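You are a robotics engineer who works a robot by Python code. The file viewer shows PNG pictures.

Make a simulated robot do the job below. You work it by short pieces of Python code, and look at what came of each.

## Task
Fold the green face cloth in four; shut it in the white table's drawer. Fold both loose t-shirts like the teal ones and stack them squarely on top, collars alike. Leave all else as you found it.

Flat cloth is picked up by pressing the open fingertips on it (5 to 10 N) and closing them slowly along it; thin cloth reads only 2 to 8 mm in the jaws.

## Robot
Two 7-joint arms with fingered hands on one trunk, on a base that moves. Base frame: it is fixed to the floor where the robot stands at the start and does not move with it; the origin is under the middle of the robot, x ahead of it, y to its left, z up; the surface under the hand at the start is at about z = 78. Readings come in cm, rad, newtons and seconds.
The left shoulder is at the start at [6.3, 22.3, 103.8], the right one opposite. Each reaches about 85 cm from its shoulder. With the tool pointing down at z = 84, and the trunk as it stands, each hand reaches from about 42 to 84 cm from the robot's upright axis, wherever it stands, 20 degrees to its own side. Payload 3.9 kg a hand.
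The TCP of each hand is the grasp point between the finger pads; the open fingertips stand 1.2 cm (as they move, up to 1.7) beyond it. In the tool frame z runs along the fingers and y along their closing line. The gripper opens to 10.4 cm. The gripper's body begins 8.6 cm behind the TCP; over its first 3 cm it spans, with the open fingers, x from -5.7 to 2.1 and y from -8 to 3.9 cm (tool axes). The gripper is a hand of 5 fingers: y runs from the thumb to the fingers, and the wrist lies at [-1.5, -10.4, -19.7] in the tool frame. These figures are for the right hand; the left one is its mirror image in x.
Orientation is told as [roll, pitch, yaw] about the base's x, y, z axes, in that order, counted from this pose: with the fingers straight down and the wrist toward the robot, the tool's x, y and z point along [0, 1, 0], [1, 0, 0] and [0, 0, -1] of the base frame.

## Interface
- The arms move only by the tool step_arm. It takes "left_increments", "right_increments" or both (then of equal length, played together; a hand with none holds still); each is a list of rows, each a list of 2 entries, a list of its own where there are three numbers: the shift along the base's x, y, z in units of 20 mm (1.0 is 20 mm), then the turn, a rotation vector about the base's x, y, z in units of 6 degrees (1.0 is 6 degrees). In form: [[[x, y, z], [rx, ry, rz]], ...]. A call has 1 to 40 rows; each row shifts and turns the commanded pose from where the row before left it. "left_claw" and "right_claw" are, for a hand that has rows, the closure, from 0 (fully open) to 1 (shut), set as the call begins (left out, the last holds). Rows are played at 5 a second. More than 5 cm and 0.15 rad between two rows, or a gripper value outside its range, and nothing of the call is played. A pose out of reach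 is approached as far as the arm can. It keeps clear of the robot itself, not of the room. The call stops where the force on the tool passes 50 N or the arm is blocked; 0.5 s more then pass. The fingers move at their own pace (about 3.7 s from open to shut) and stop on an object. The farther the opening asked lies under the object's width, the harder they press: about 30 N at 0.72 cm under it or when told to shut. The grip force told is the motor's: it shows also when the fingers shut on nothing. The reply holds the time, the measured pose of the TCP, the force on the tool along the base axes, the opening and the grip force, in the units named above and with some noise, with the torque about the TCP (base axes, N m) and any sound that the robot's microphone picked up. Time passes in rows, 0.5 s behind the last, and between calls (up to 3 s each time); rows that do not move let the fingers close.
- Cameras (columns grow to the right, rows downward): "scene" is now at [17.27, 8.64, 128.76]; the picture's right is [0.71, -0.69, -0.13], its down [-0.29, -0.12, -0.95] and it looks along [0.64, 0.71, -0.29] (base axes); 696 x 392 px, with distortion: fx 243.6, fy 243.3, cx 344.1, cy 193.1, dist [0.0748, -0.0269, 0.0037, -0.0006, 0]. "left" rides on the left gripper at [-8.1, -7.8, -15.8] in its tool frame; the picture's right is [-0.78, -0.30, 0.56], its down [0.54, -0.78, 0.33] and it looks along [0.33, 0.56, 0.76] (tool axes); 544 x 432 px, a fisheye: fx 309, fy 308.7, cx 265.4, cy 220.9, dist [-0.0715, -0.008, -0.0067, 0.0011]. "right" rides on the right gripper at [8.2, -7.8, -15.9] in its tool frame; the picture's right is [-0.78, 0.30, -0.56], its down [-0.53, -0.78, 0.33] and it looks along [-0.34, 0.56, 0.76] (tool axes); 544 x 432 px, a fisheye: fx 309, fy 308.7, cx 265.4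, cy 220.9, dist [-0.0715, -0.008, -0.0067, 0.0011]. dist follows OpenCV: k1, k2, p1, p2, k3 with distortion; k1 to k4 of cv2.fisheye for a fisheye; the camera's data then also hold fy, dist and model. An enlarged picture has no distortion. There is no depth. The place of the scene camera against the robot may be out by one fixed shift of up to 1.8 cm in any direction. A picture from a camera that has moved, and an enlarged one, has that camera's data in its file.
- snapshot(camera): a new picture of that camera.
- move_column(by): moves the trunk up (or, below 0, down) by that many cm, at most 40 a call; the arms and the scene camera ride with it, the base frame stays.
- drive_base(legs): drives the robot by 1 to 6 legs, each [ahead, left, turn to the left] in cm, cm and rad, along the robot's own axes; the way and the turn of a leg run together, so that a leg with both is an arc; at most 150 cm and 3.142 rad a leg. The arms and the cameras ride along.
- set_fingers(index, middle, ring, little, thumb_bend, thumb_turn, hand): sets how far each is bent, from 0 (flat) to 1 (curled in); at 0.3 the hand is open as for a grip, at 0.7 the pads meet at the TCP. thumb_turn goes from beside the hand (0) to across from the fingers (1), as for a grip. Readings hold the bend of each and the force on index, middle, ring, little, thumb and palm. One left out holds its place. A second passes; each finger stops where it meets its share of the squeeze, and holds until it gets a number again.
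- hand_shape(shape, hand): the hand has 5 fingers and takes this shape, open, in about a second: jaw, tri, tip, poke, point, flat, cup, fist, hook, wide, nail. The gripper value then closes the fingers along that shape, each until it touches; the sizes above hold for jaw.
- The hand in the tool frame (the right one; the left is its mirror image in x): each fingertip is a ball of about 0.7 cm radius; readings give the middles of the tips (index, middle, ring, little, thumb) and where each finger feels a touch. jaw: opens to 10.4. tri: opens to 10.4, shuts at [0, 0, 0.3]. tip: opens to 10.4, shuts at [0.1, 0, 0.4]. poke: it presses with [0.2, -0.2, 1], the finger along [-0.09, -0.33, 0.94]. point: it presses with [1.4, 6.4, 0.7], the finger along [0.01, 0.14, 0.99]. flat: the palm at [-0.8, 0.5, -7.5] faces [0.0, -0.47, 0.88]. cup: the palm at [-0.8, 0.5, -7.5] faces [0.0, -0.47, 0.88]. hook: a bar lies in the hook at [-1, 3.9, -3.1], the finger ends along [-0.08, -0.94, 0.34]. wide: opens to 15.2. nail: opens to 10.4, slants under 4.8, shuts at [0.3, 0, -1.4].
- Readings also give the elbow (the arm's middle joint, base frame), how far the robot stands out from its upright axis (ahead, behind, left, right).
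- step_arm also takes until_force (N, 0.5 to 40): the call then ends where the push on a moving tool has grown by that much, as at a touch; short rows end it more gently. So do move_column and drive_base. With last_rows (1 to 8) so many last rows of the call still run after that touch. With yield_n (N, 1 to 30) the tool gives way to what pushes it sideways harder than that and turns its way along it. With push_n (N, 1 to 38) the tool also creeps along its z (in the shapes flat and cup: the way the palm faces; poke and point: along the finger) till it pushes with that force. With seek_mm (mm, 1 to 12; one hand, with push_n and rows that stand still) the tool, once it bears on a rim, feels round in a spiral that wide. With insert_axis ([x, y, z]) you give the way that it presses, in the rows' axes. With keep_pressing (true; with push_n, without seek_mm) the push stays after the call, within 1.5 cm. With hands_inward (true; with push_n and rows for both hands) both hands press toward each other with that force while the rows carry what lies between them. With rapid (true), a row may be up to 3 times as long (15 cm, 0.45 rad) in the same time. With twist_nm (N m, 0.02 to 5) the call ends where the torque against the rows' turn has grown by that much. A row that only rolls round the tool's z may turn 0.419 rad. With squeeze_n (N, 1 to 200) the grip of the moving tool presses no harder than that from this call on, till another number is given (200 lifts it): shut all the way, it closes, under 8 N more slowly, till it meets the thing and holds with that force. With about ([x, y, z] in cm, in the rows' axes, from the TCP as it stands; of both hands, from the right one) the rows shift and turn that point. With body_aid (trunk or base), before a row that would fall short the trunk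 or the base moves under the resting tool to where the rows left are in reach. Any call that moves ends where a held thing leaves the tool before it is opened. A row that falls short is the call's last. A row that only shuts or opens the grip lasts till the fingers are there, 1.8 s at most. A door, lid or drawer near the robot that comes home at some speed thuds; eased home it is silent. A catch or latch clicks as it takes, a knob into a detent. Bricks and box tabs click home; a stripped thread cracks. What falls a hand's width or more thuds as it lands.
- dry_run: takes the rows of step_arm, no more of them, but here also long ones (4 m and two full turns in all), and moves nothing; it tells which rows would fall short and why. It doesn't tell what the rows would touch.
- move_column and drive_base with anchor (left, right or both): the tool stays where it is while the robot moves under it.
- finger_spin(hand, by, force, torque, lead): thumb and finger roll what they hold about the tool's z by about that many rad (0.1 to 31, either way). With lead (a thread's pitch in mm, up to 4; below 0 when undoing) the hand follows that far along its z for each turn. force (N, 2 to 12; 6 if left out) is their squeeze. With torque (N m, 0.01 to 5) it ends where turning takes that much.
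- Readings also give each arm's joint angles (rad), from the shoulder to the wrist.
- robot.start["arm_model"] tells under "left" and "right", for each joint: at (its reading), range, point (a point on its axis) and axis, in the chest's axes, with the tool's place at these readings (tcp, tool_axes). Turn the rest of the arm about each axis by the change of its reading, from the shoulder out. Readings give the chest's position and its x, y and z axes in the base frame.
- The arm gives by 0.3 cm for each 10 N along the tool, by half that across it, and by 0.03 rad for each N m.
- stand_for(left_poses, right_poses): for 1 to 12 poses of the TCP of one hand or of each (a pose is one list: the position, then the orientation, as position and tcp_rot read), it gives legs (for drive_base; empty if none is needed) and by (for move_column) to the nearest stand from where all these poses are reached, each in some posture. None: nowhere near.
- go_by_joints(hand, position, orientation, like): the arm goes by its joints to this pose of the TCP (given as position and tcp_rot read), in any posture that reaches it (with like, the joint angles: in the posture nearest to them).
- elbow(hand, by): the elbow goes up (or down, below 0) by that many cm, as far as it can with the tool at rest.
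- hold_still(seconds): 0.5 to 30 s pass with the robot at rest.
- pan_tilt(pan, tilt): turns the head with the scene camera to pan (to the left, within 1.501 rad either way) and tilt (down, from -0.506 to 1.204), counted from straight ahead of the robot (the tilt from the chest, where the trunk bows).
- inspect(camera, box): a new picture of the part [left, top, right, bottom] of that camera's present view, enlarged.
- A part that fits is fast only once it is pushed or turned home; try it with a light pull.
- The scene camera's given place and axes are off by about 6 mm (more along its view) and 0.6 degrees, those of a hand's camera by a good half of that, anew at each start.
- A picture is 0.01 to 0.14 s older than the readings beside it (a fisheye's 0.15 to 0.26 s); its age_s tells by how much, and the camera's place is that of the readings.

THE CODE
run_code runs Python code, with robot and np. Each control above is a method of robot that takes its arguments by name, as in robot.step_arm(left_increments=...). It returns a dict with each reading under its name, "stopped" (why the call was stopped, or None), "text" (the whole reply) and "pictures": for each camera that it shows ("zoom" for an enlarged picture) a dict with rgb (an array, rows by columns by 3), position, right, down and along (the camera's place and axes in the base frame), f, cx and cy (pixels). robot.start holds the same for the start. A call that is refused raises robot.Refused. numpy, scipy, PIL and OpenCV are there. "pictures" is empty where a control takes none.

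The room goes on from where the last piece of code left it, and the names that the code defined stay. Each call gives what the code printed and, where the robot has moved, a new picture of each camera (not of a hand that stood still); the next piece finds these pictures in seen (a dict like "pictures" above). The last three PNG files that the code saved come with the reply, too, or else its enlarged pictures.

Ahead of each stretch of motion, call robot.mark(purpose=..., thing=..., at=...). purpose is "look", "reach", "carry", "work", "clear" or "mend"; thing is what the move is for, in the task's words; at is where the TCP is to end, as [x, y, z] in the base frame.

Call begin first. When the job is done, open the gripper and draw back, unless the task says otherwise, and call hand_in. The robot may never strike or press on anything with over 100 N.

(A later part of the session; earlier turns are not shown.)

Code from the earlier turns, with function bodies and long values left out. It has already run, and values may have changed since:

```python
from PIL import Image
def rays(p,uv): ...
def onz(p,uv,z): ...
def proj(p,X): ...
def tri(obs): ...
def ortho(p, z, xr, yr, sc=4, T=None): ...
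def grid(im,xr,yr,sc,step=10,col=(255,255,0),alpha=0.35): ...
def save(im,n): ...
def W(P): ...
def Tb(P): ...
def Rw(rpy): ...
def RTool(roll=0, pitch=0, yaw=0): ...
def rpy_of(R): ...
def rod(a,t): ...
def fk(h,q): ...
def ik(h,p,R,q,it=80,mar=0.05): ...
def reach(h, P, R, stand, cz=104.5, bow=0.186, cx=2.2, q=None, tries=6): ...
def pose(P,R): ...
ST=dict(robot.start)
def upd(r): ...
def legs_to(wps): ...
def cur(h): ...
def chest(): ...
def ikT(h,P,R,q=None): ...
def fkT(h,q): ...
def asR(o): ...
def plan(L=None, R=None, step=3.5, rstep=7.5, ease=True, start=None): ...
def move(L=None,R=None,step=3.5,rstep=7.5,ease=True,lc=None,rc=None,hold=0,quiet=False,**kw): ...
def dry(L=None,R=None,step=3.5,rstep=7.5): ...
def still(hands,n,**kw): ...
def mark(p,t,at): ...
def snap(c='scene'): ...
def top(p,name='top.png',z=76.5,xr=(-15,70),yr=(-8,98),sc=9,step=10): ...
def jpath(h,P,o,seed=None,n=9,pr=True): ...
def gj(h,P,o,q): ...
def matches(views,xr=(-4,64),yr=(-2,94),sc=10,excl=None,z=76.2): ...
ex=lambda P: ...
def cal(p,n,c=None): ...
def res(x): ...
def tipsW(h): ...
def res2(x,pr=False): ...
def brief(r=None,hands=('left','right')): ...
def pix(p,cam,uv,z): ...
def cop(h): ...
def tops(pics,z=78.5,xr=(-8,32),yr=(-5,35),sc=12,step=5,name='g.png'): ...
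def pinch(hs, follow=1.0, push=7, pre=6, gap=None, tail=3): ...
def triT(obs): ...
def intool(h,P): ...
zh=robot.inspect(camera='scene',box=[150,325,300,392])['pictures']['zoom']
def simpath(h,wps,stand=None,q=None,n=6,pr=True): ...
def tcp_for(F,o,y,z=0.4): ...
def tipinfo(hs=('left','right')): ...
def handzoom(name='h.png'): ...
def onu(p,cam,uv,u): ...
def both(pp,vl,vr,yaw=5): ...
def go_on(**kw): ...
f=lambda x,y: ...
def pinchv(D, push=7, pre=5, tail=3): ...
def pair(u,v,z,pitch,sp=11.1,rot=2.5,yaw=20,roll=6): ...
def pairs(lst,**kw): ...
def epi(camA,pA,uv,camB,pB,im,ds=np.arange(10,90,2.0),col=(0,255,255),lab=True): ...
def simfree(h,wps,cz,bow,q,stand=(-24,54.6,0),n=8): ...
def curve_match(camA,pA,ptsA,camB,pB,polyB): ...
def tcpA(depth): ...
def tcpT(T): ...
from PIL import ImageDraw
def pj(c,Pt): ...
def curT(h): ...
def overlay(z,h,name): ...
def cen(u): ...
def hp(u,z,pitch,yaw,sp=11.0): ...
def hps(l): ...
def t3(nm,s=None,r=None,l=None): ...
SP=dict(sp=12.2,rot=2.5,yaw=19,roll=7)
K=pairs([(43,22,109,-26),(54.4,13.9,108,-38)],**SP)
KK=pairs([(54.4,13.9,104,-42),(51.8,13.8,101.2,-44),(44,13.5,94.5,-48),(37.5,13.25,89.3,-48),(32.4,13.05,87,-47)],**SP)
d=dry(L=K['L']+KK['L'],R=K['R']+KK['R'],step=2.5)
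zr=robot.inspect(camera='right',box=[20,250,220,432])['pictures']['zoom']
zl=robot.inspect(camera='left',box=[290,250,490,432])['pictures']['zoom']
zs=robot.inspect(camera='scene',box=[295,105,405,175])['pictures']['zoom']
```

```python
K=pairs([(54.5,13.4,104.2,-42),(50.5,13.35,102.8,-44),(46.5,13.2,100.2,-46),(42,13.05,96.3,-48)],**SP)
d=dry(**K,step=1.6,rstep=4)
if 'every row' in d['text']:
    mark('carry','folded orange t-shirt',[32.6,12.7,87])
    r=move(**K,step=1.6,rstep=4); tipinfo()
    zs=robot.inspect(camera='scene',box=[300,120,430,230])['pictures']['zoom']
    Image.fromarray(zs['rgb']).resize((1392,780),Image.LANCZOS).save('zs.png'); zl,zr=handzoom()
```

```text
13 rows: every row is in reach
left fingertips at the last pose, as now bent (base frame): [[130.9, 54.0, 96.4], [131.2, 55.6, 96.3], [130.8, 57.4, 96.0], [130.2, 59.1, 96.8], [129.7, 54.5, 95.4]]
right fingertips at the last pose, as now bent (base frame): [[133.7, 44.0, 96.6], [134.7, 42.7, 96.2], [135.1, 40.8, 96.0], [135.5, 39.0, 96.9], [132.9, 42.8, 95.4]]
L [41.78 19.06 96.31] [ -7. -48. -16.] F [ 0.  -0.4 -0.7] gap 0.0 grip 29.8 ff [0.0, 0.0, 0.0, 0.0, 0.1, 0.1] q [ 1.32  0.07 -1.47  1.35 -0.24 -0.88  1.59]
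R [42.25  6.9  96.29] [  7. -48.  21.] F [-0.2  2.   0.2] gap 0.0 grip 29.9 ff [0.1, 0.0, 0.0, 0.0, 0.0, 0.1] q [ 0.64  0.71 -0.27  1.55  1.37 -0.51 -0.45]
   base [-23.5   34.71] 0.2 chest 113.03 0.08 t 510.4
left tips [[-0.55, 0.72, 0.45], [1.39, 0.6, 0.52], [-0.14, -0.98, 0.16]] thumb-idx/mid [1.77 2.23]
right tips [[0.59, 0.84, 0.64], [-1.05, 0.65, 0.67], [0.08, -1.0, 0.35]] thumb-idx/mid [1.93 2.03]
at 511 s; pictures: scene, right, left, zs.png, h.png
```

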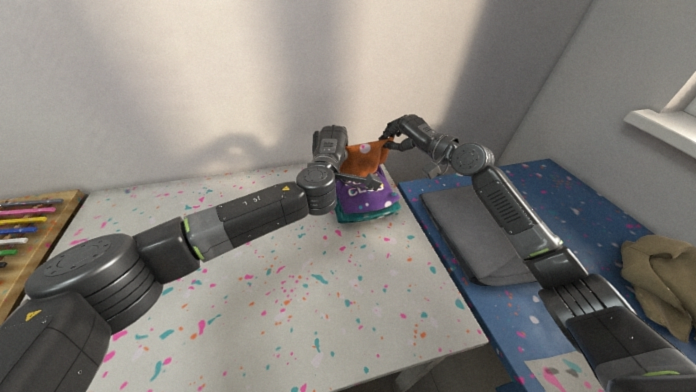

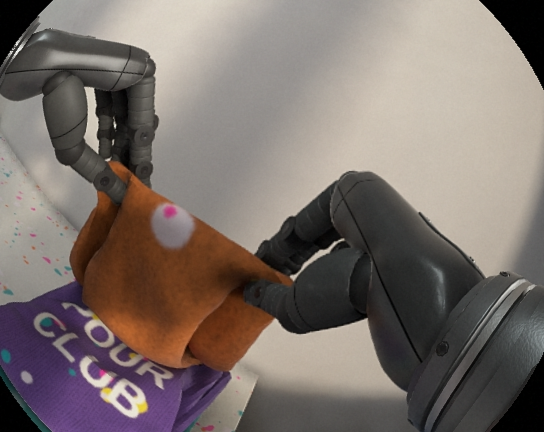

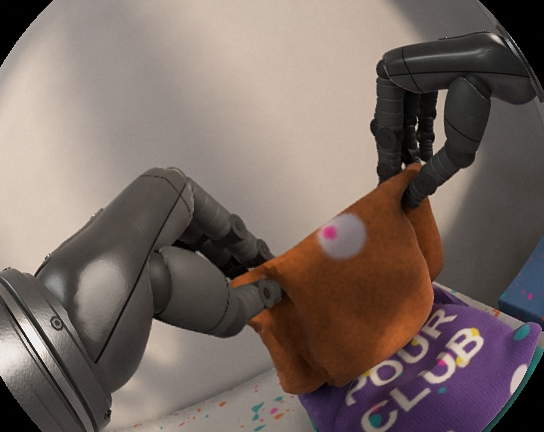

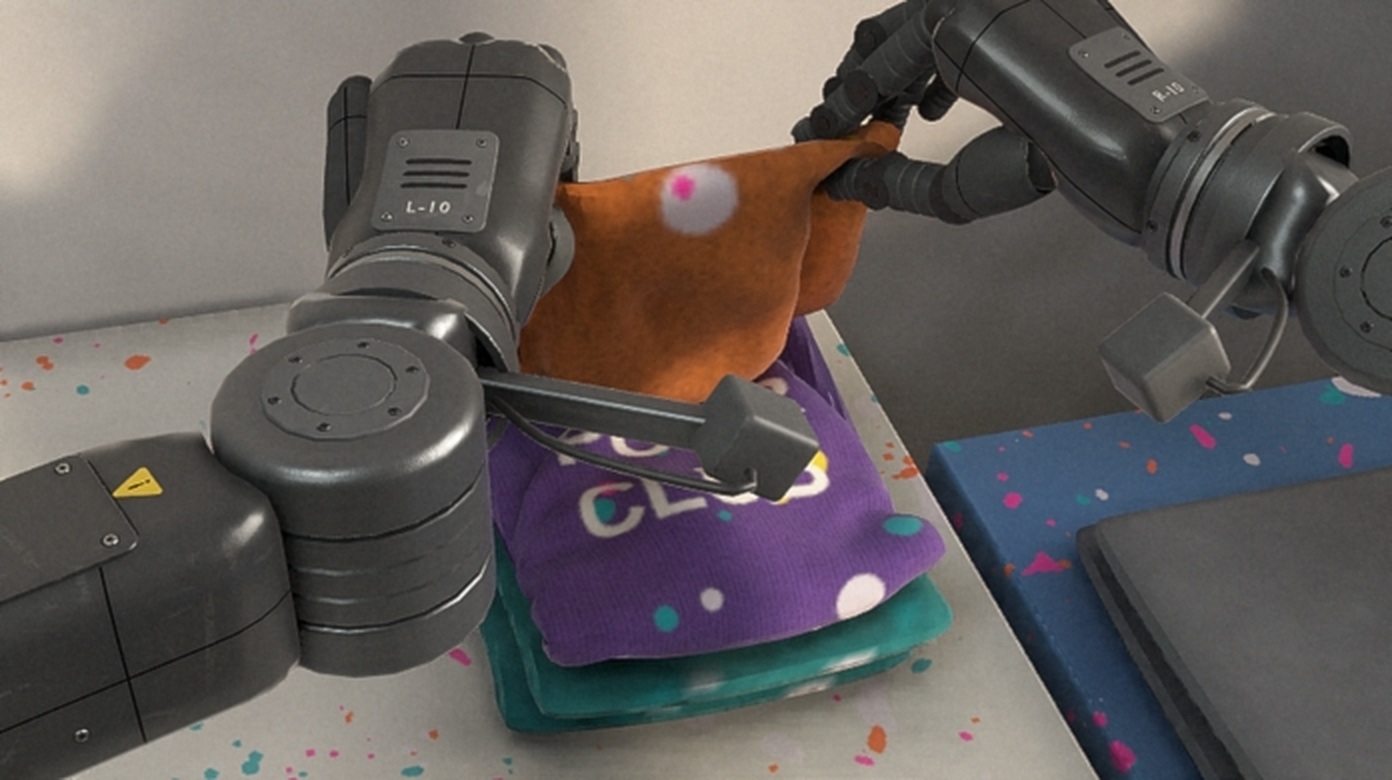

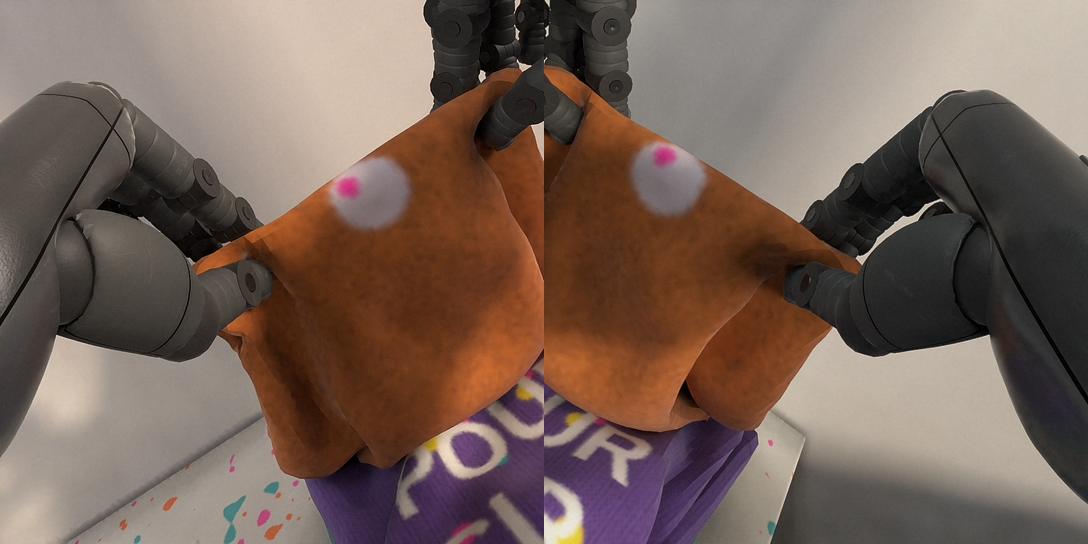

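```python
K=pairs([(37,12.9,91.8,-49),(32.6,12.75,87.3,-48)],**SP)
d=dry(**K,step=1.4,rstep=4)
if 'every row' in d['text']:
    r=move(**K,step=1.4,rstep=4); tipinfo()
    zs=robot.inspect(camera='scene',box=[300,130,430,240])['pictures']['zoom']
    Image.fromarray(zs['rgb']).resize((1392,780),Image.LANCZOS).save('zs.png'); zl,zr=handzoom()
```

```text
11 rows: every row is in reach
left fingertips at the last pose, as now bent (base frame): [[121.8, 51.8, 87.5], [122.1, 53.7, 87.3], [121.6, 55.2, 87.0], [121.0, 56.9, 87.9], [120.6, 52.4, 86.5]]
right fingertips at the last pose, as now bent (base frame): [[124.6, 41.8, 87.6], [125.6, 40.5, 87.2], [126.0, 38.6, 87.0], [126.4, 36.8, 87.9], [123.8, 40.6, 86.4]]
L [32.31 18.81 87.32] [ -7. -48. -17.] F [ 0.7 -0.4 -0.3] gap 0.0 grip 29.8 ff [0.1, 0.0, 0.0, 0.1, 0.0, 0.0] q [ 1.09  0.12 -1.57  1.56 -0.5  -1.07  1.69]
R [32.93  6.68 87.35] [  7. -48.  21.] F [-0.1  2.   0.3] gap 0.0 grip 30.0 ff [0.0, 0.1, 0.1, 0.1, 0.0, 0.1] q [ 0.19  0.76 -0.13  1.76  1.56 -0.34 -0.7 ]
   base [-23.5   34.71] 0.2 chest 113.16 0.077 t 513.3
left tips [[-0.55, 0.72, 0.45], [1.35, 0.51, 0.49], [-0.14, -0.98, 0.16]] thumb-idx/mid [1.77 2.13]
right tips [[0.59, 0.84, 0.64], [-1.05, 0.65, 0.67], [0.08, -1.0, 0.35]] thumb-idx/mid [1.93 2.03]
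at 514 s; pictures: scene, right, left, zs.png, h.png
```

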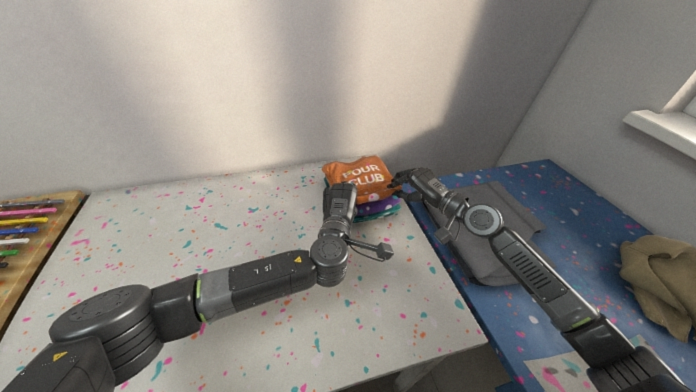

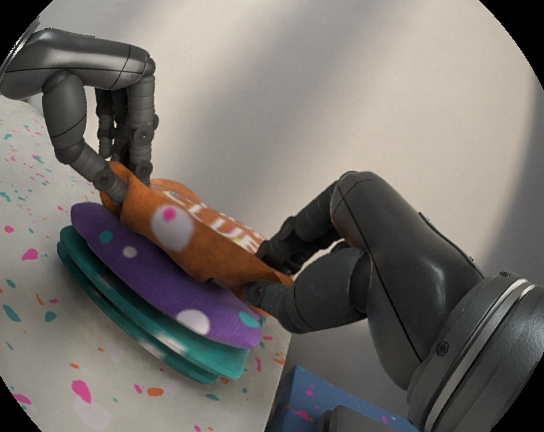

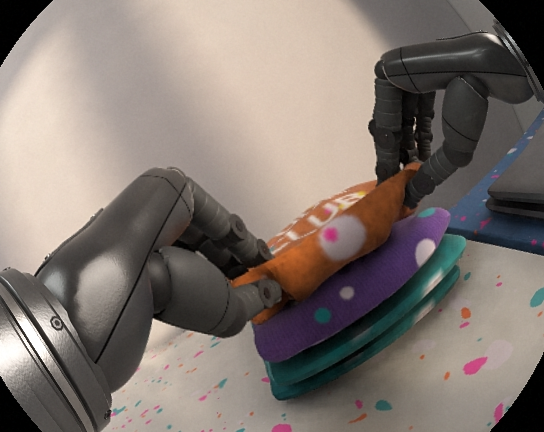

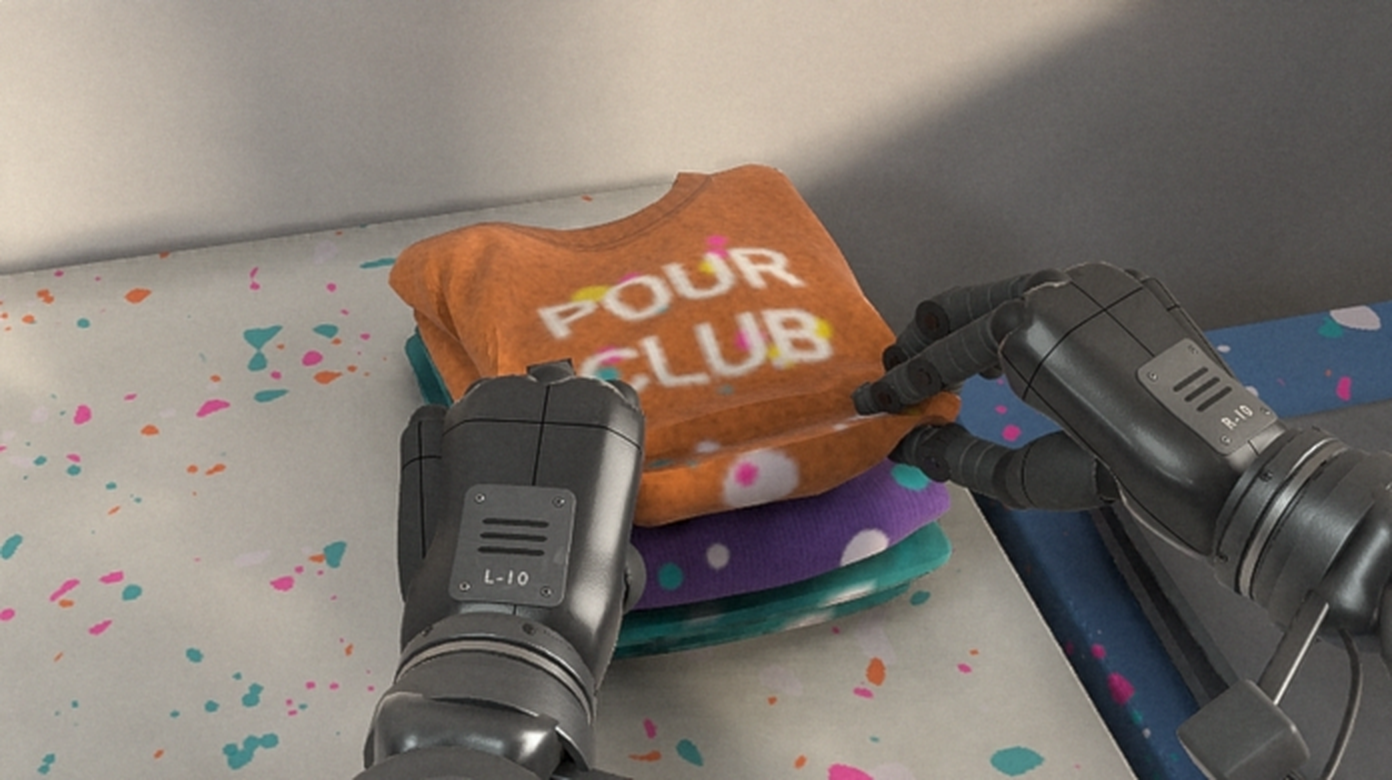

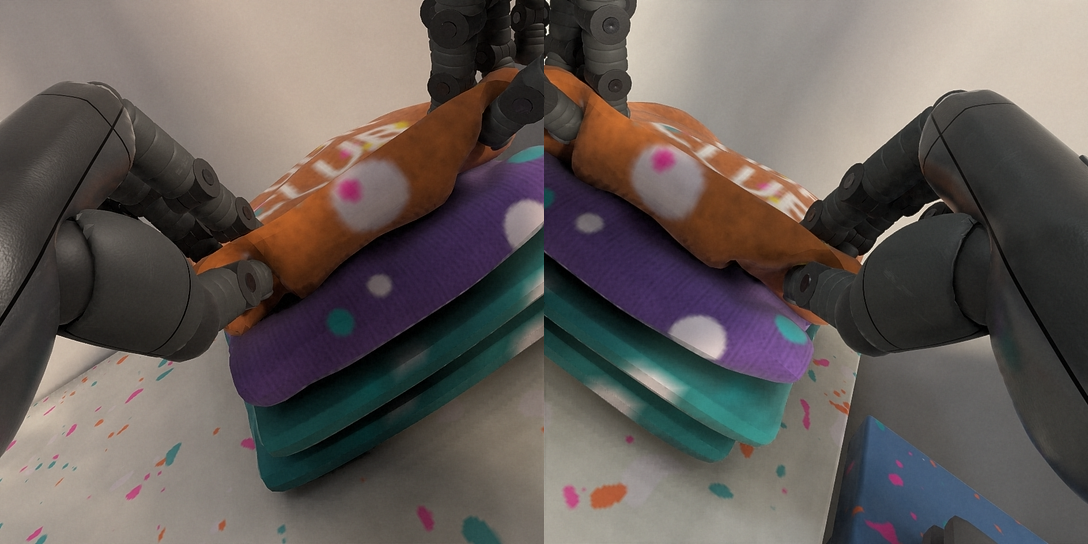

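```python
def t3b(nm,s=None,r=None,l=None):
    o=[]
    if s: o.append(('scene',zs,(s[0]/2,s[1]/2)))
    if r: o.append(('right',zr,(r[0]-544,r[1])))
    if l: o.append(('left',zl,l))
    print(nm,*triT(o))
t3b('pink on fold',(746,474),(662,158),(349,189))
t3b('purple white dot',(717,556),(589,223),(379,285))
t3b('purple teal dot',(671,576),None,(341,322))
t3b('purple big',(866,546),(697,335))
t3b('B yellow',(826,328),None,(403,126))
t3b('U pink',(746,340),(764,187),(345,154))
t3b('R corner',(955,402),None,(510,72))
for nm,uv,z in [('collar R',(680,174),86),('shoulder R',(765,167),86.5),('shoulder L',(392,270),86),('far L',(480,226),87)]:
    print(nm,pix(zs,'scene',(uv[0]/2,uv[1]/2),z))
```

```text
pink on fold [31.01 13.82 87.77] [2.7 2.9 6.6]
purple white dot [30.42 14.81 84.18] [2.6 2.9 6.7]
purple teal dot [29.65 16.85 84.24] [3.  6.4]
purple big [30.03  8.69 83.46] [0.8 1.9]
B yellow [38.8   7.67 86.96] [3.  4.5]
U pink [38.3  11.33 87.52] [3.1 2.2 6.2]
R corner [32.88  4.77 87.72] [2.9 5.8]
collar R [[51.45  9.55 86.  ]]
shoulder R [[50.42  5.86 86.5 ]]
shoulder L [[47.62 23.62 86.  ]]
far L [[48.47 19.57 87.  ]]
at 514 s; pictures: none, as the robot has not moved
```

```python
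K=pairs([(32.0,12.8,86.8,-48)],**SP)
K1=pairs([(31.7,12.8,87.5,-48)],**SP)
K2=pairs([(28.5,12.7,87.6,-48),(25.5,12.6,88,-46)],**SP)
d=dry(L=K['L']+K1['L']+K2['L'],R=K['R']+K1['R']+K2['R'],step=1.4,rstep=4)
if 'every row' in d['text']:
    r=move(**K,step=0.5,quiet=True)
    mark('clear','folded orange t-shirt',[25.5,12.6,88])
    r=go_on(**K1,step=0.2,lc=0.76,rc=0.76,quiet=True)
    r=go_on(**K2,step=1.2,rstep=4)
    zs=robot.inspect(camera='scene',box=[300,130,430,240])['pictures']['zoom']
    Image.fromarray(zs['rgb']).resize((1392,780),Image.LANCZOS).save('zs.png'); zl,zr=handzoom()
```

```text
7 rows: every row is in reach
left fingertips at the last pose, as now bent (base frame): [[114.9, 50.2, 88.1], [115.1, 52.2, 87.8], [114.7, 53.6, 87.6], [114.2, 55.3, 88.6], [113.6, 50.8, 87.2]]
right fingertips at the last pose, as now bent (base frame): [[117.6, 40.1, 88.2], [118.6, 38.9, 87.8], [119.0, 36.9, 87.7], [119.4, 35.2, 88.6], [116.8, 38.9, 87.1]]
L [25.21 18.71 87.94] [ -7. -46. -16.] F [ 0.3 -0.1 -0.5] gap 2.42 grip 0.1 ff [0.0, 0.0, 0.0, 0.0, 0.0, 0.0] q [ 1.05  0.12 -1.6   1.79 -0.47 -1.29  1.59]
R [25.76  6.51 88.01] [  7. -46.  21.] F [-0.4  1.4  0.1] gap 2.67 grip 0.0 ff [0.1, 0.1, 0.0, 0.0, 0.0, 0.1] q [-0.1   0.87  0.02  2.01  1.42 -0.28 -0.47]
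   base [-23.5   34.71] 0.2 chest 113.03 0.078 t 523.6
at 524 s; pictures: scene, right, left, zs.png, h.png
```

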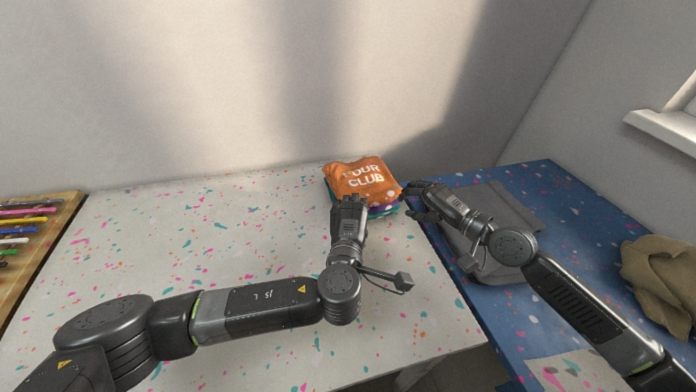

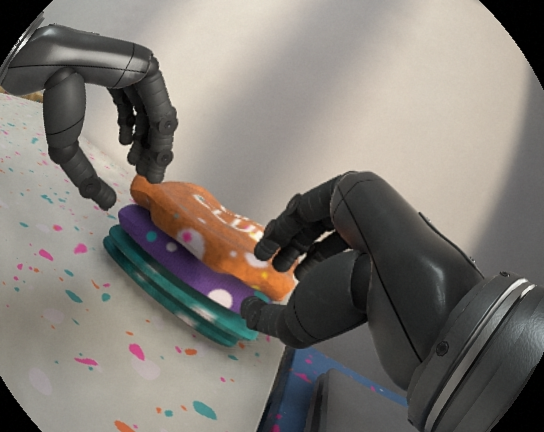

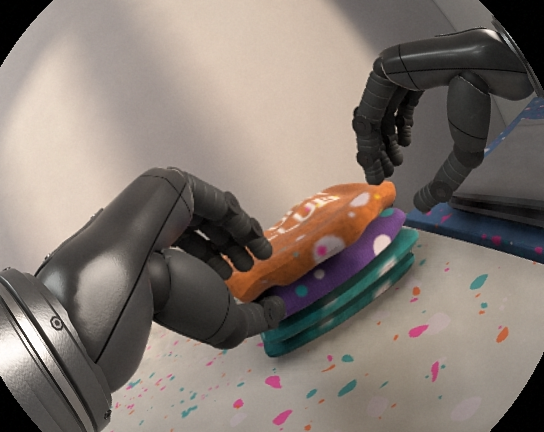

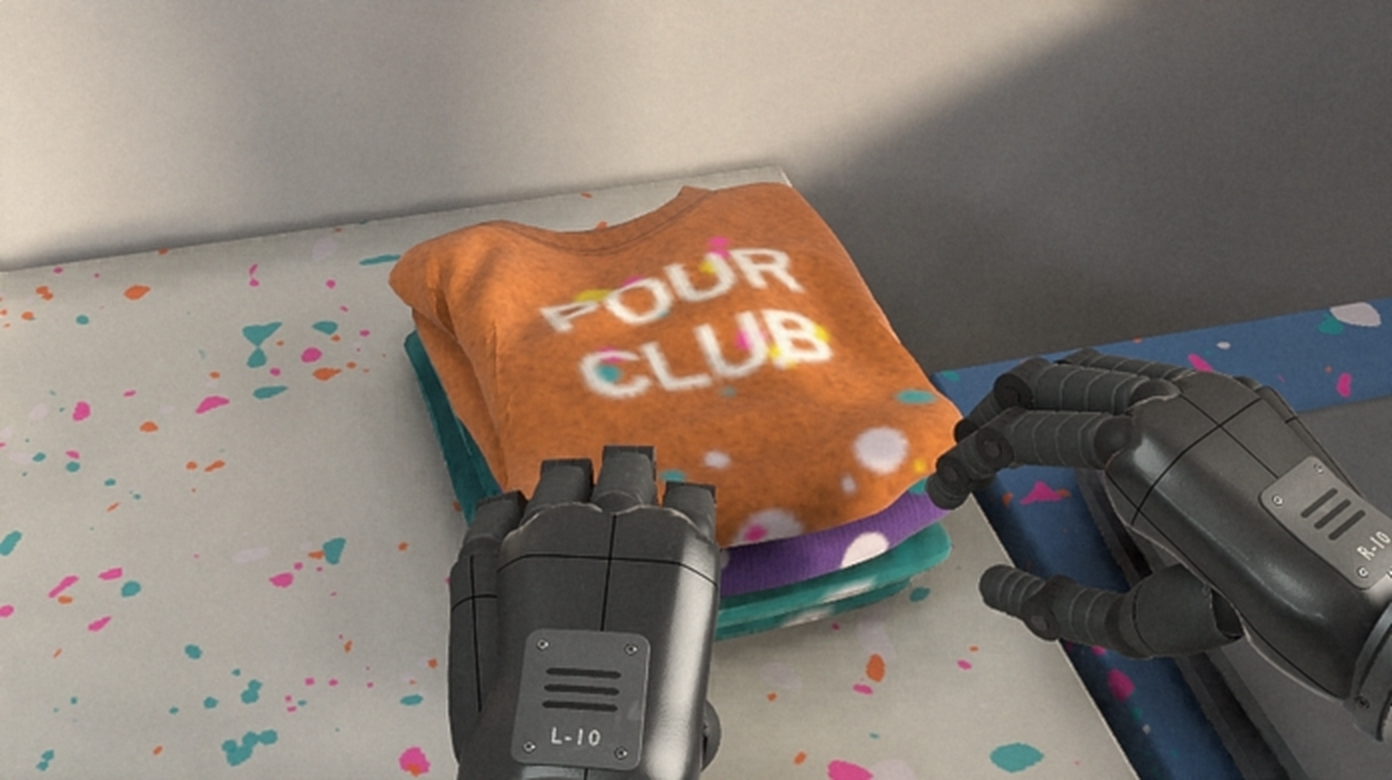

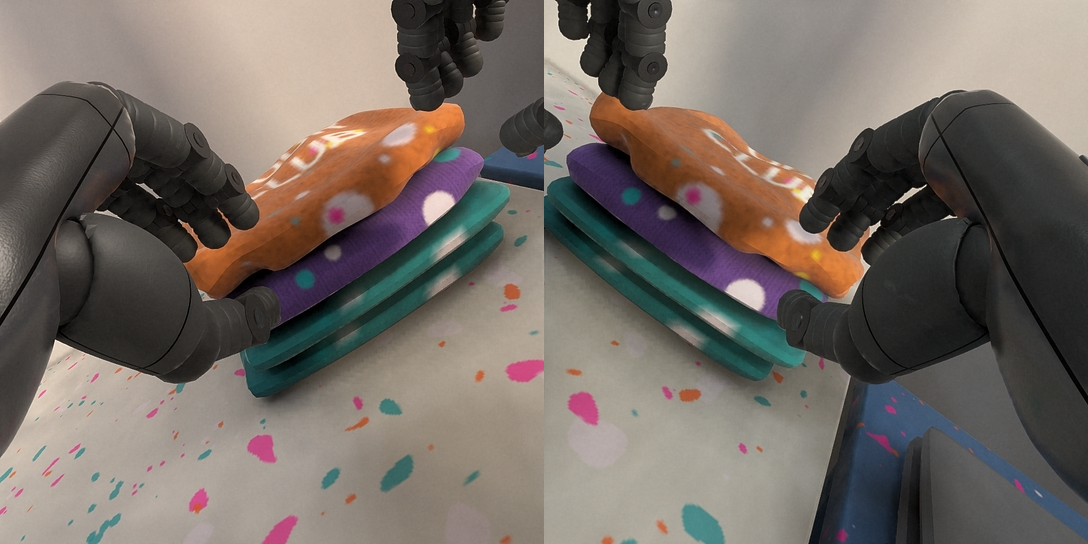

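```python
Lw=[([24,24,94],(-5,-38,-22)),([26,36,104],(0,-22,-38))]
Rw_=[([23.5,5,94],(5,-38,20)),([23,2,104],(0,-22,15))]
d=dry(L=Lw,R=Rw_)
if 'every row' in d['text']:
    mark('clear','stack of t-shirts',[23,2,104])
    r=move(L=Lw,R=Rw_,step=3,lc=0.0,rc=0.0,hold=4)
    zs=robot.inspect(camera='scene',box=[305,140,425,230])['pictures']['zoom']
    Image.fromarray(zs['rgb']).resize((1392,780),Image.LANCZOS).save('zs.png')
```

```text
8 rows: every row is in reach
left fingertips at the last pose, as now bent (base frame): [[112.8, 66.5, 104.4], [113.5, 68.1, 104.4], [114.2, 69.5, 104.7], [114.6, 71.0, 106.0], [109.7, 68.7, 103.0]]
right fingertips at the last pose, as now bent (base frame): [[116.9, 35.5, 104.4], [117.8, 34.0, 104.4], [118.4, 32.5, 104.8], [118.9, 31.0, 105.9], [113.9, 33.3, 103.0]]
left_mean force [0.39, 0.0, -0.03]
right_mean force [-0.39, 1.14, 0.17]
L [ 26.    35.97 104.05] [ -0. -22. -38.] F [ 0.5 -0.1  0. ] gap 10.14 grip 0.1 ff [0.1, 0.0, 0.0, 0.1, 0.0, 0.1] q [ 1.59  0.7  -1.31  2.09  0.92 -1.03  0.87]
R [ 23.1    2.09 104.01] [  0. -22.  15.] F [-0.1  1.1  0.2] gap 9.89 grip 0.1 ff [0.0, 0.0, 0.1, 0.0, 0.0, 0.0] q [ 0.41  1.26  0.06  2.22  1.16 -1.13  0.42]
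   base [-23.5  34.7] 0.2 chest 113.06 0.078 t 526.2
at 526 s; pictures: scene, right, left, zs.png
```

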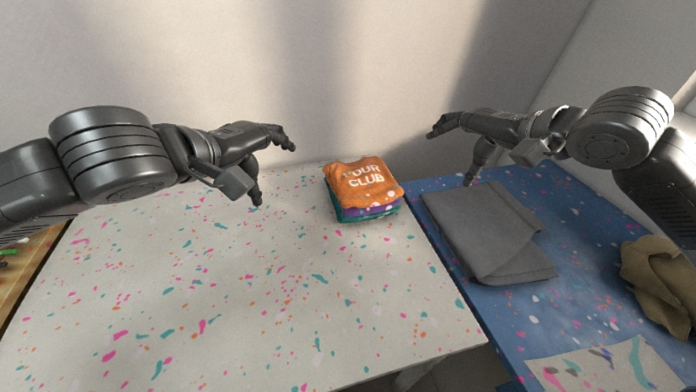

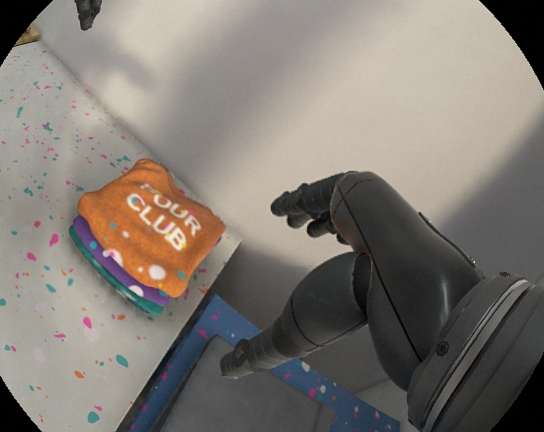

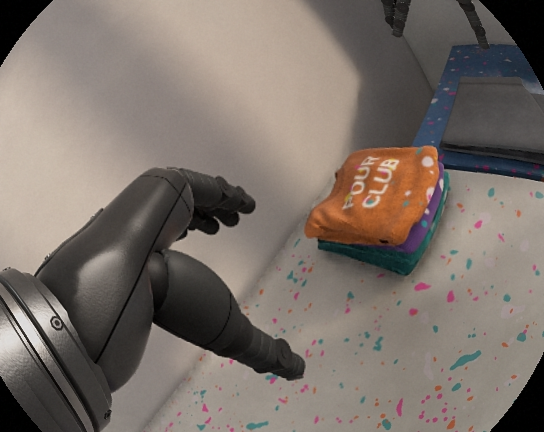

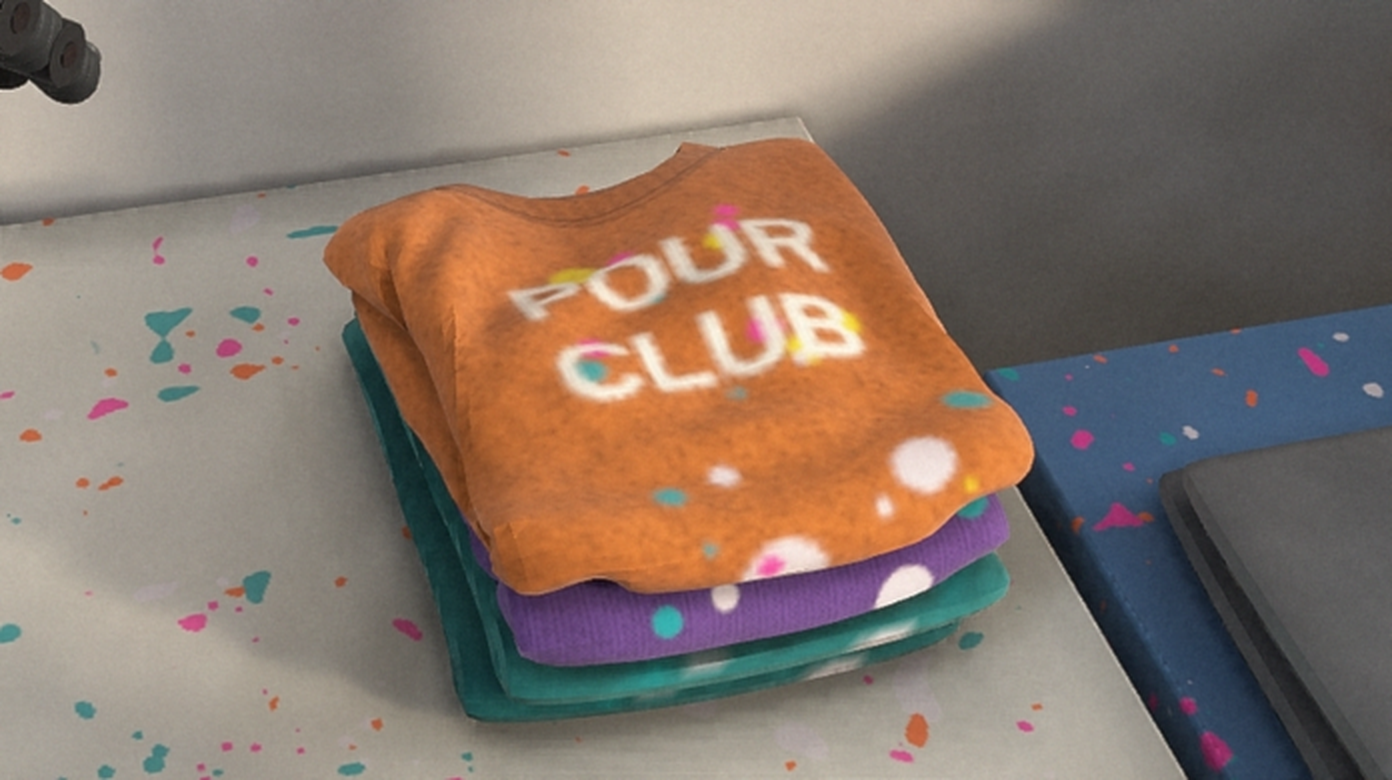

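```python
zr=robot.inspect(camera='right',box=[55,140,245,330])['pictures']['zoom']
Image.fromarray(zr['rgb']).resize((1088,1088),Image.LANCZOS).save('zr.png')
zl=robot.inspect(camera='left',box=[290,125,465,300])['pictures']['zoom']
Image.fromarray(zl['rgb']).resize((1088,1088),Image.LANCZOS).save('zl.png')
tops([('scene',zs),('left',zl),('right',zr)],z=86.3,xr=(22,58),yr=(-2,30),sc=15,step=5)
```

```text
at 526 s; pictures: zr.png, zl.png, g.png
```

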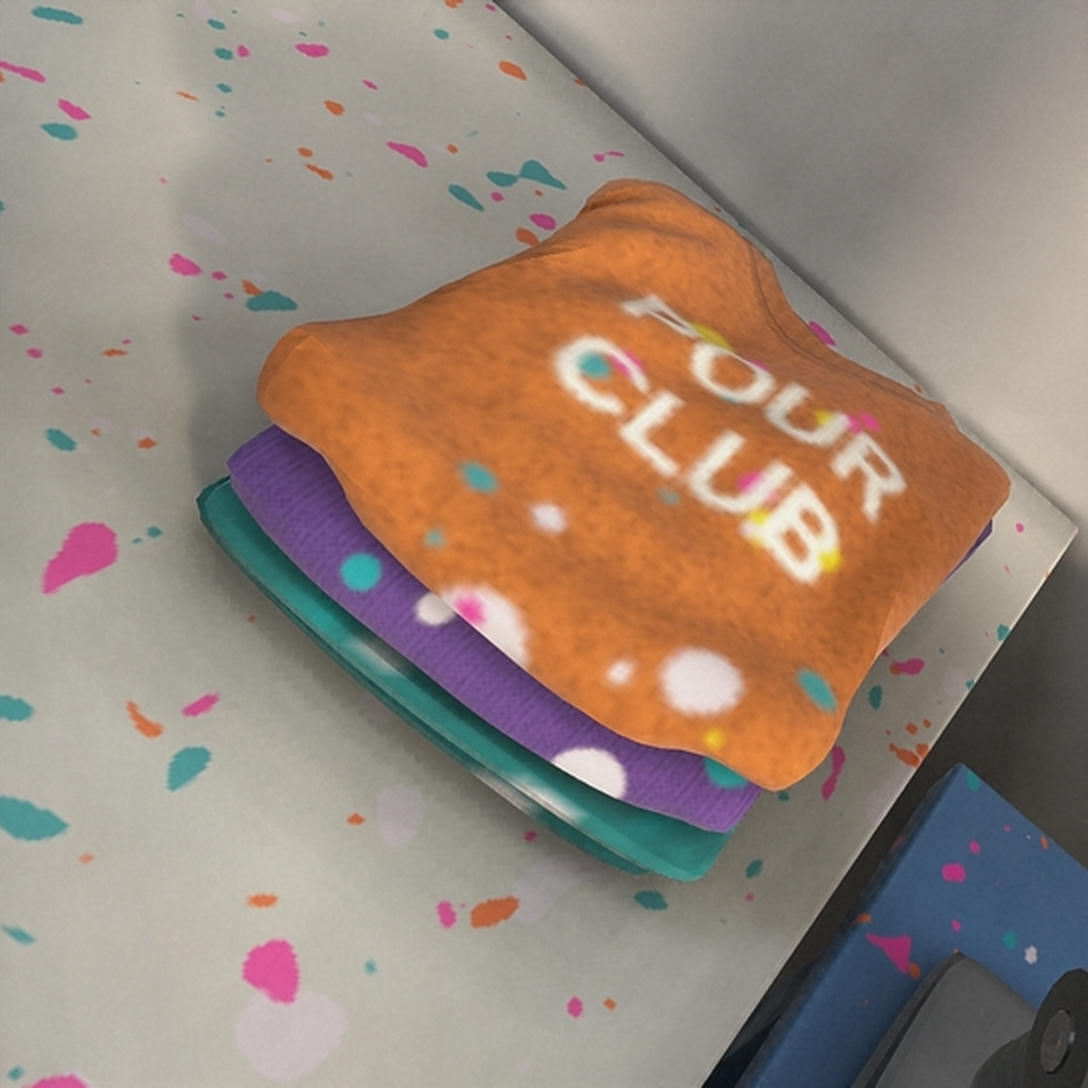

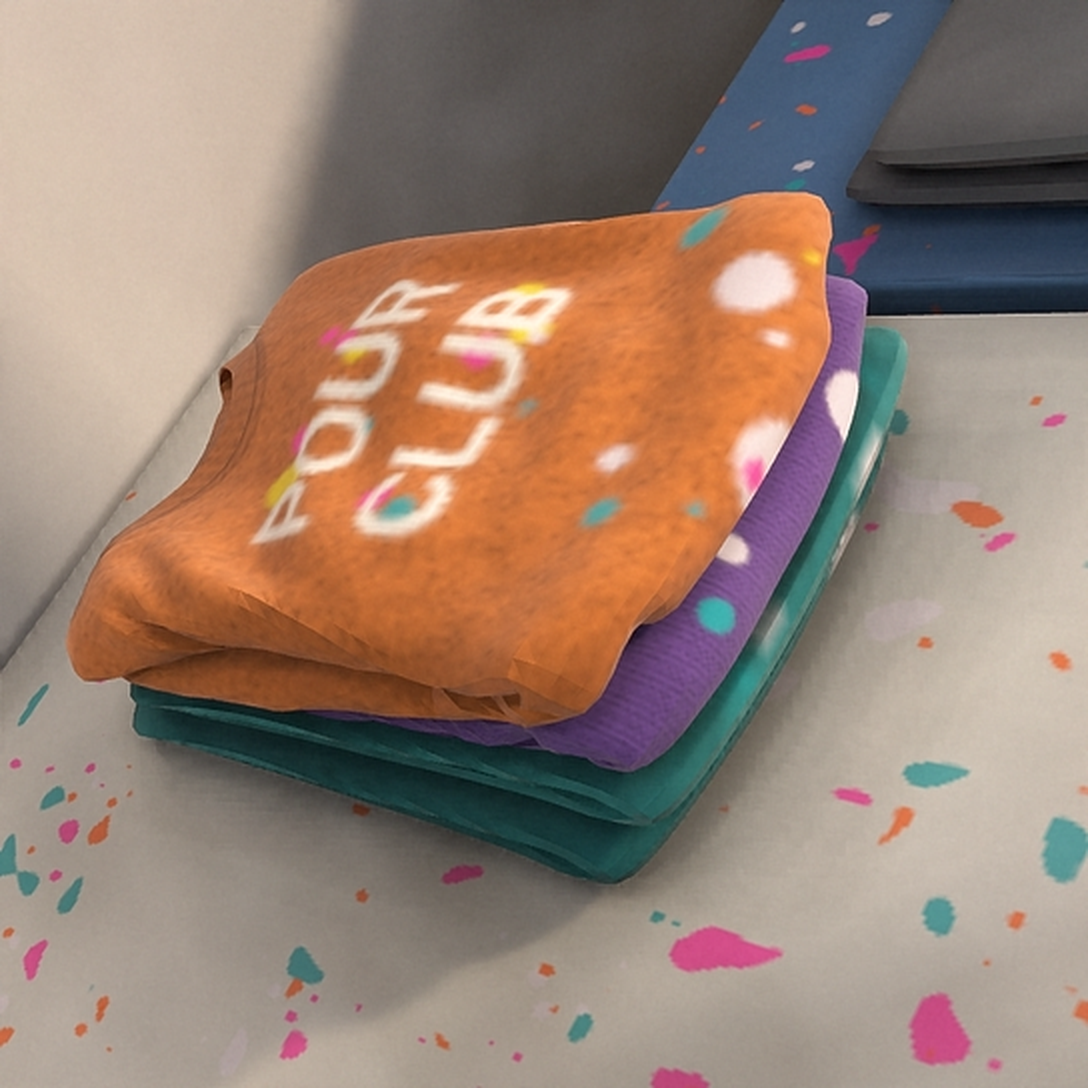

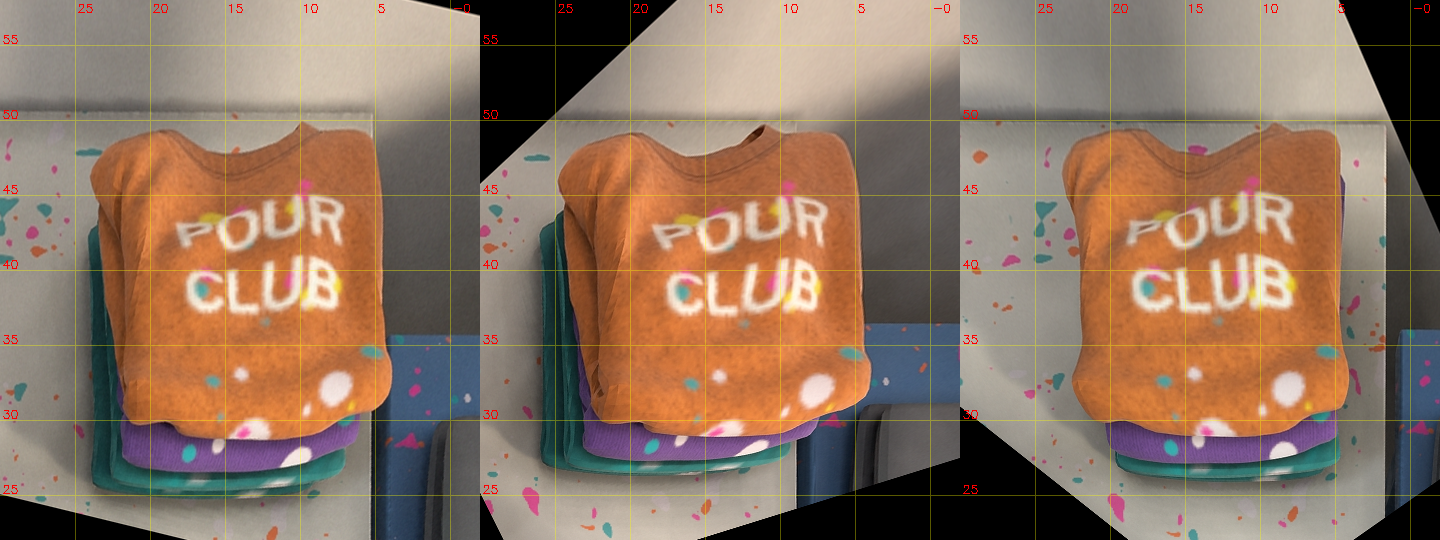

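```python
t3('collar R',(685,145),None,(228,372))
t3('near L',(510,588),(265,390),(575,715))
t3('near R',(1028,460),(790,785),(822,200))
t3('shoulder L',(327,258),(595,195),(75,660))
t3('shoulder R',(815,143),(1008,485),(305,268))
t3('C dot',(591,370),(594,364),(399,508))
robot.mark(purpose='look',thing="white table's drawer",at=[float(a) for a in ST['right_position']])
upd(robot.pan_tilt(pan=0.7,tilt=1.15))
ps=snap('scene')
uv=pj(cal(ps,'scene'),[-5.3,63,70.3]); print(uv)
b=[int(uv[0]-70),int(uv[1]-60),int(uv[0]+70),int(uv[1]+60)]
zd=robot.inspect(camera='scene',box=b)['pictures']['zoom']
im_=Image.fromarray(zd['rgb']).resize((1392,780),Image.LANCZOS); dr_=ImageDraw.Draw(im_)
for v_ in (58,63,68):
    q_=pj(cal(zd,'scene'),[-5.3,v_,70.3])*2; dr_.ellipse([q_[0]-4,q_[1]-4,q_[0]+4,q_[1]+4],fill='red')
im_.save('zd.png')
```

```text
collar R [53.53  8.38 83.15] [1.7 1.6]
near L [30.71 21.49 85.62] [2.6 3.6 4.1]
near R [31.56  4.34 86.15] [0.9 1.4 0.4]
shoulder L [47.71 23.76 85.05] [1.8 7.3 7.2]
shoulder R [50.19  4.77 85.24] [3.6 1.4 2.5]
C dot [37.62 17.1  87.32] [2.4 2.  2.7]
[311.19 190.22]
at 528 s; pictures: scene, zd.png
```

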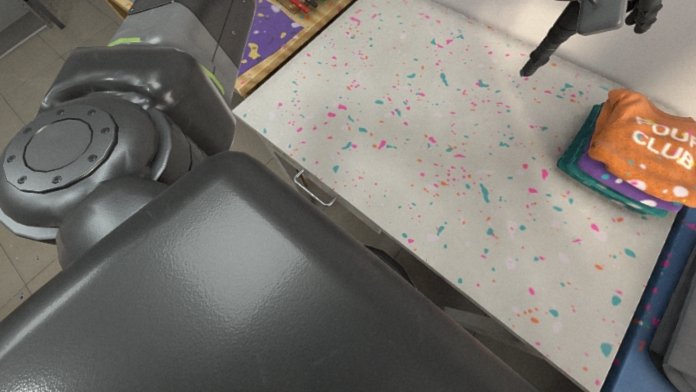

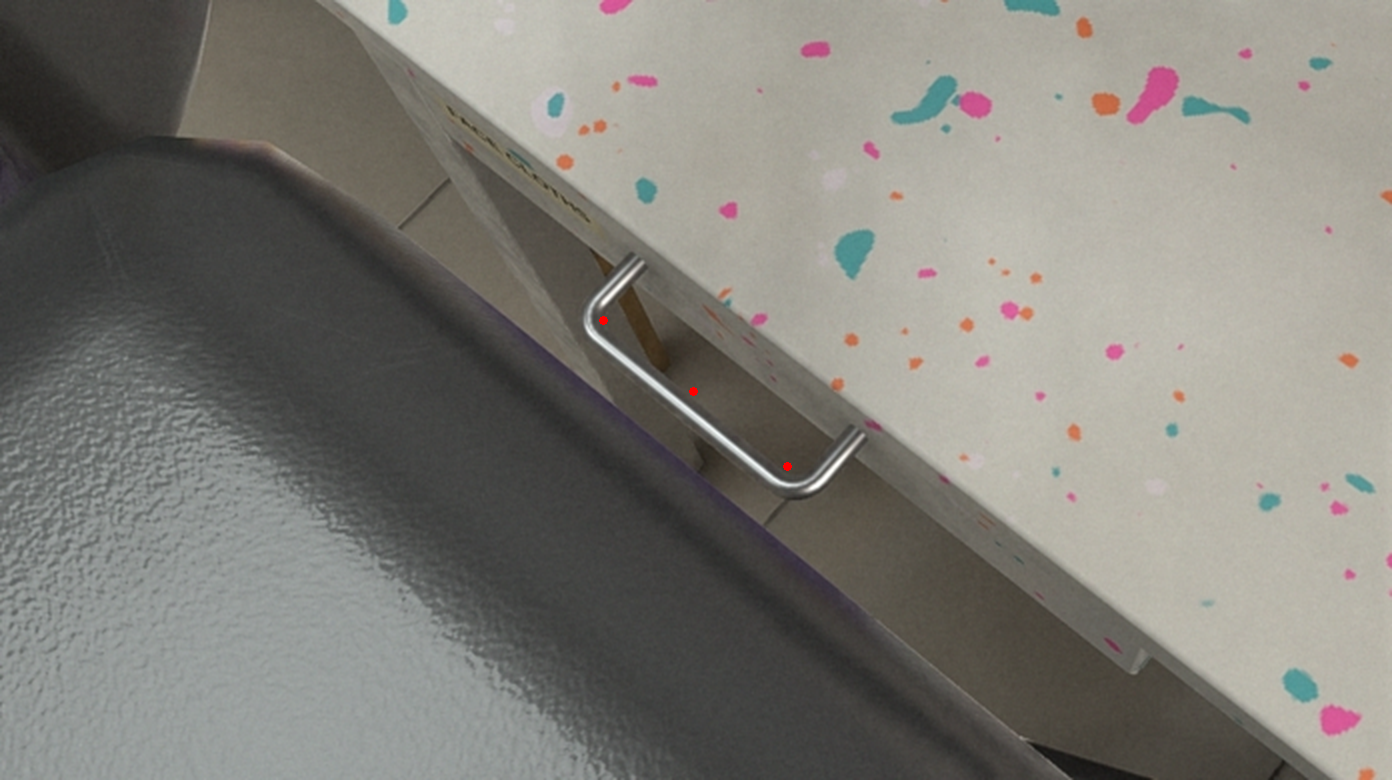

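```python
for nm,uv,z in [('edge',(655,262),77.95),('edge',(880,420),77.95),('edge',(1150,640),77.95),('bar',(640,375),70.3),('bar',(740,452),70.3),('foot',(640,260),70.3),('foot',(858,432),70.3)]:
    print(nm,pix(zd,'scene',(uv[0]/2,uv[1]/2),z))
pics={n_:o_ for n_,o_ in globals().items() if isinstance(o_,dict) and 'rgb' in o_ and 'position' in o_}
for n_,o_ in pics.items():
    q_=proj(o_,W([-5.3,63,70.3]))[0]; h_,w_=o_['rgb'].shape[:2]
    if 0<q_[0]<w_ and 0<q_[1]<h_: print(n_,o_['rgb'].shape,Tb(o_['position']).round(0),q_.round(0),round(o_['f']))
print(sorted(os.listdir('.')) if 'os' in globals() else '')
```

```text
edge [[-3.83 64.39 77.95]]
edge [[-3.37 54.21 77.95]]
edge [[-3.68 42.54 77.95]]
bar [[-6.12 65.17 70.3 ]]
bar [[-6.02 59.84 70.3 ]]
foot [[-2.39 68.68 70.3 ]]
foot [[-2.47 56.77 70.3 ]]
z0 (390, 696, 3) [-78.  -2. 129.] [150. 285.] 713
s (392, 696, 3) [-40.  65. 133.] [351. 278.] 244
S1 (392, 696, 3) [-78.  -9. 124.] [125. 182.] 244
L (432, 544, 3) [-66.  18. 113.] [138. 243.] 309
zsB (390, 696, 3) [-29.  33. 133.] [369. 376.] 483
zh (390, 696, 3) [-22.  34. 133.] [257. 205.] 1187
zh2 (544, 544, 3) [ -5.  52. 111.] [223. 261.] 618
ps (392, 696, 3) [-15.  39. 129.] [309. 190.] 244
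zd (390, 696, 3) [-15.  39. 129.] [341. 196.] 794
at 528 s; pictures: none, as the robot has not moved
```

```python
tops([('scene',zh),('scene',zd)],z=70.3,xr=(-10,4),yr=(52,74),sc=30,step=2,name='g1.png')
tops([('scene',zh),('scene',zd)],z=77.95,xr=(-10,4),yr=(48,70),sc=30,step=2,name='g2.png')
```

```text
at 528 s; pictures: g1.png, g2.png
```

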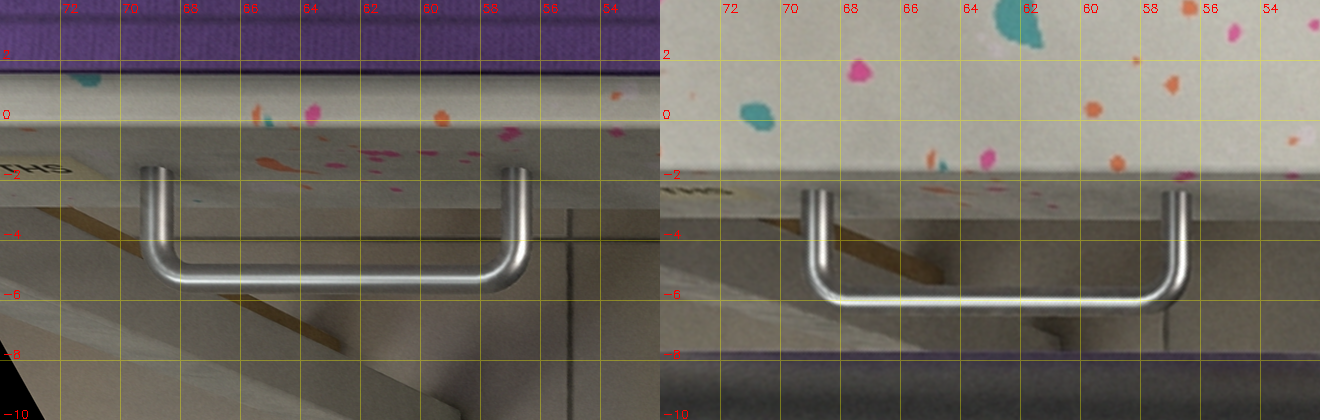

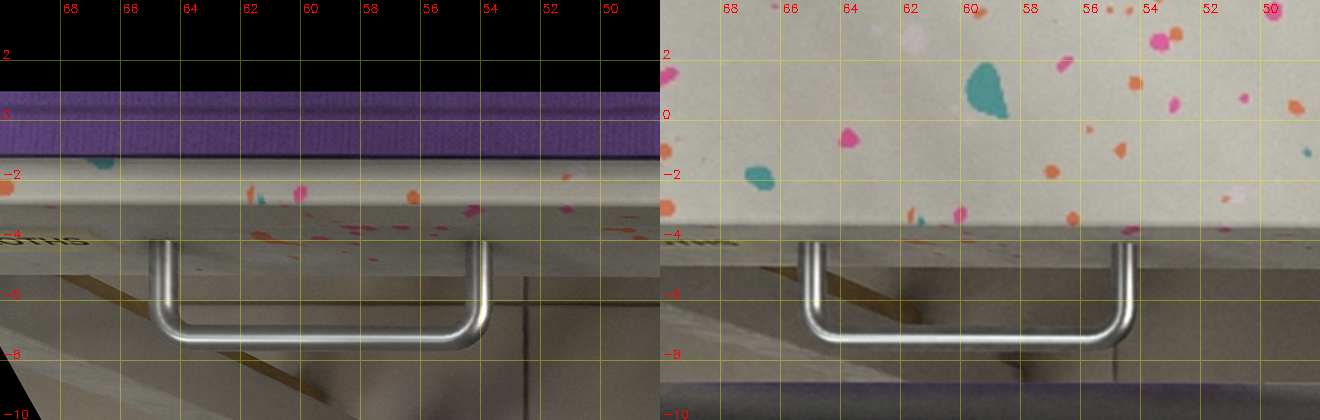

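Request:
hand_in()

```text
Handed in.
```

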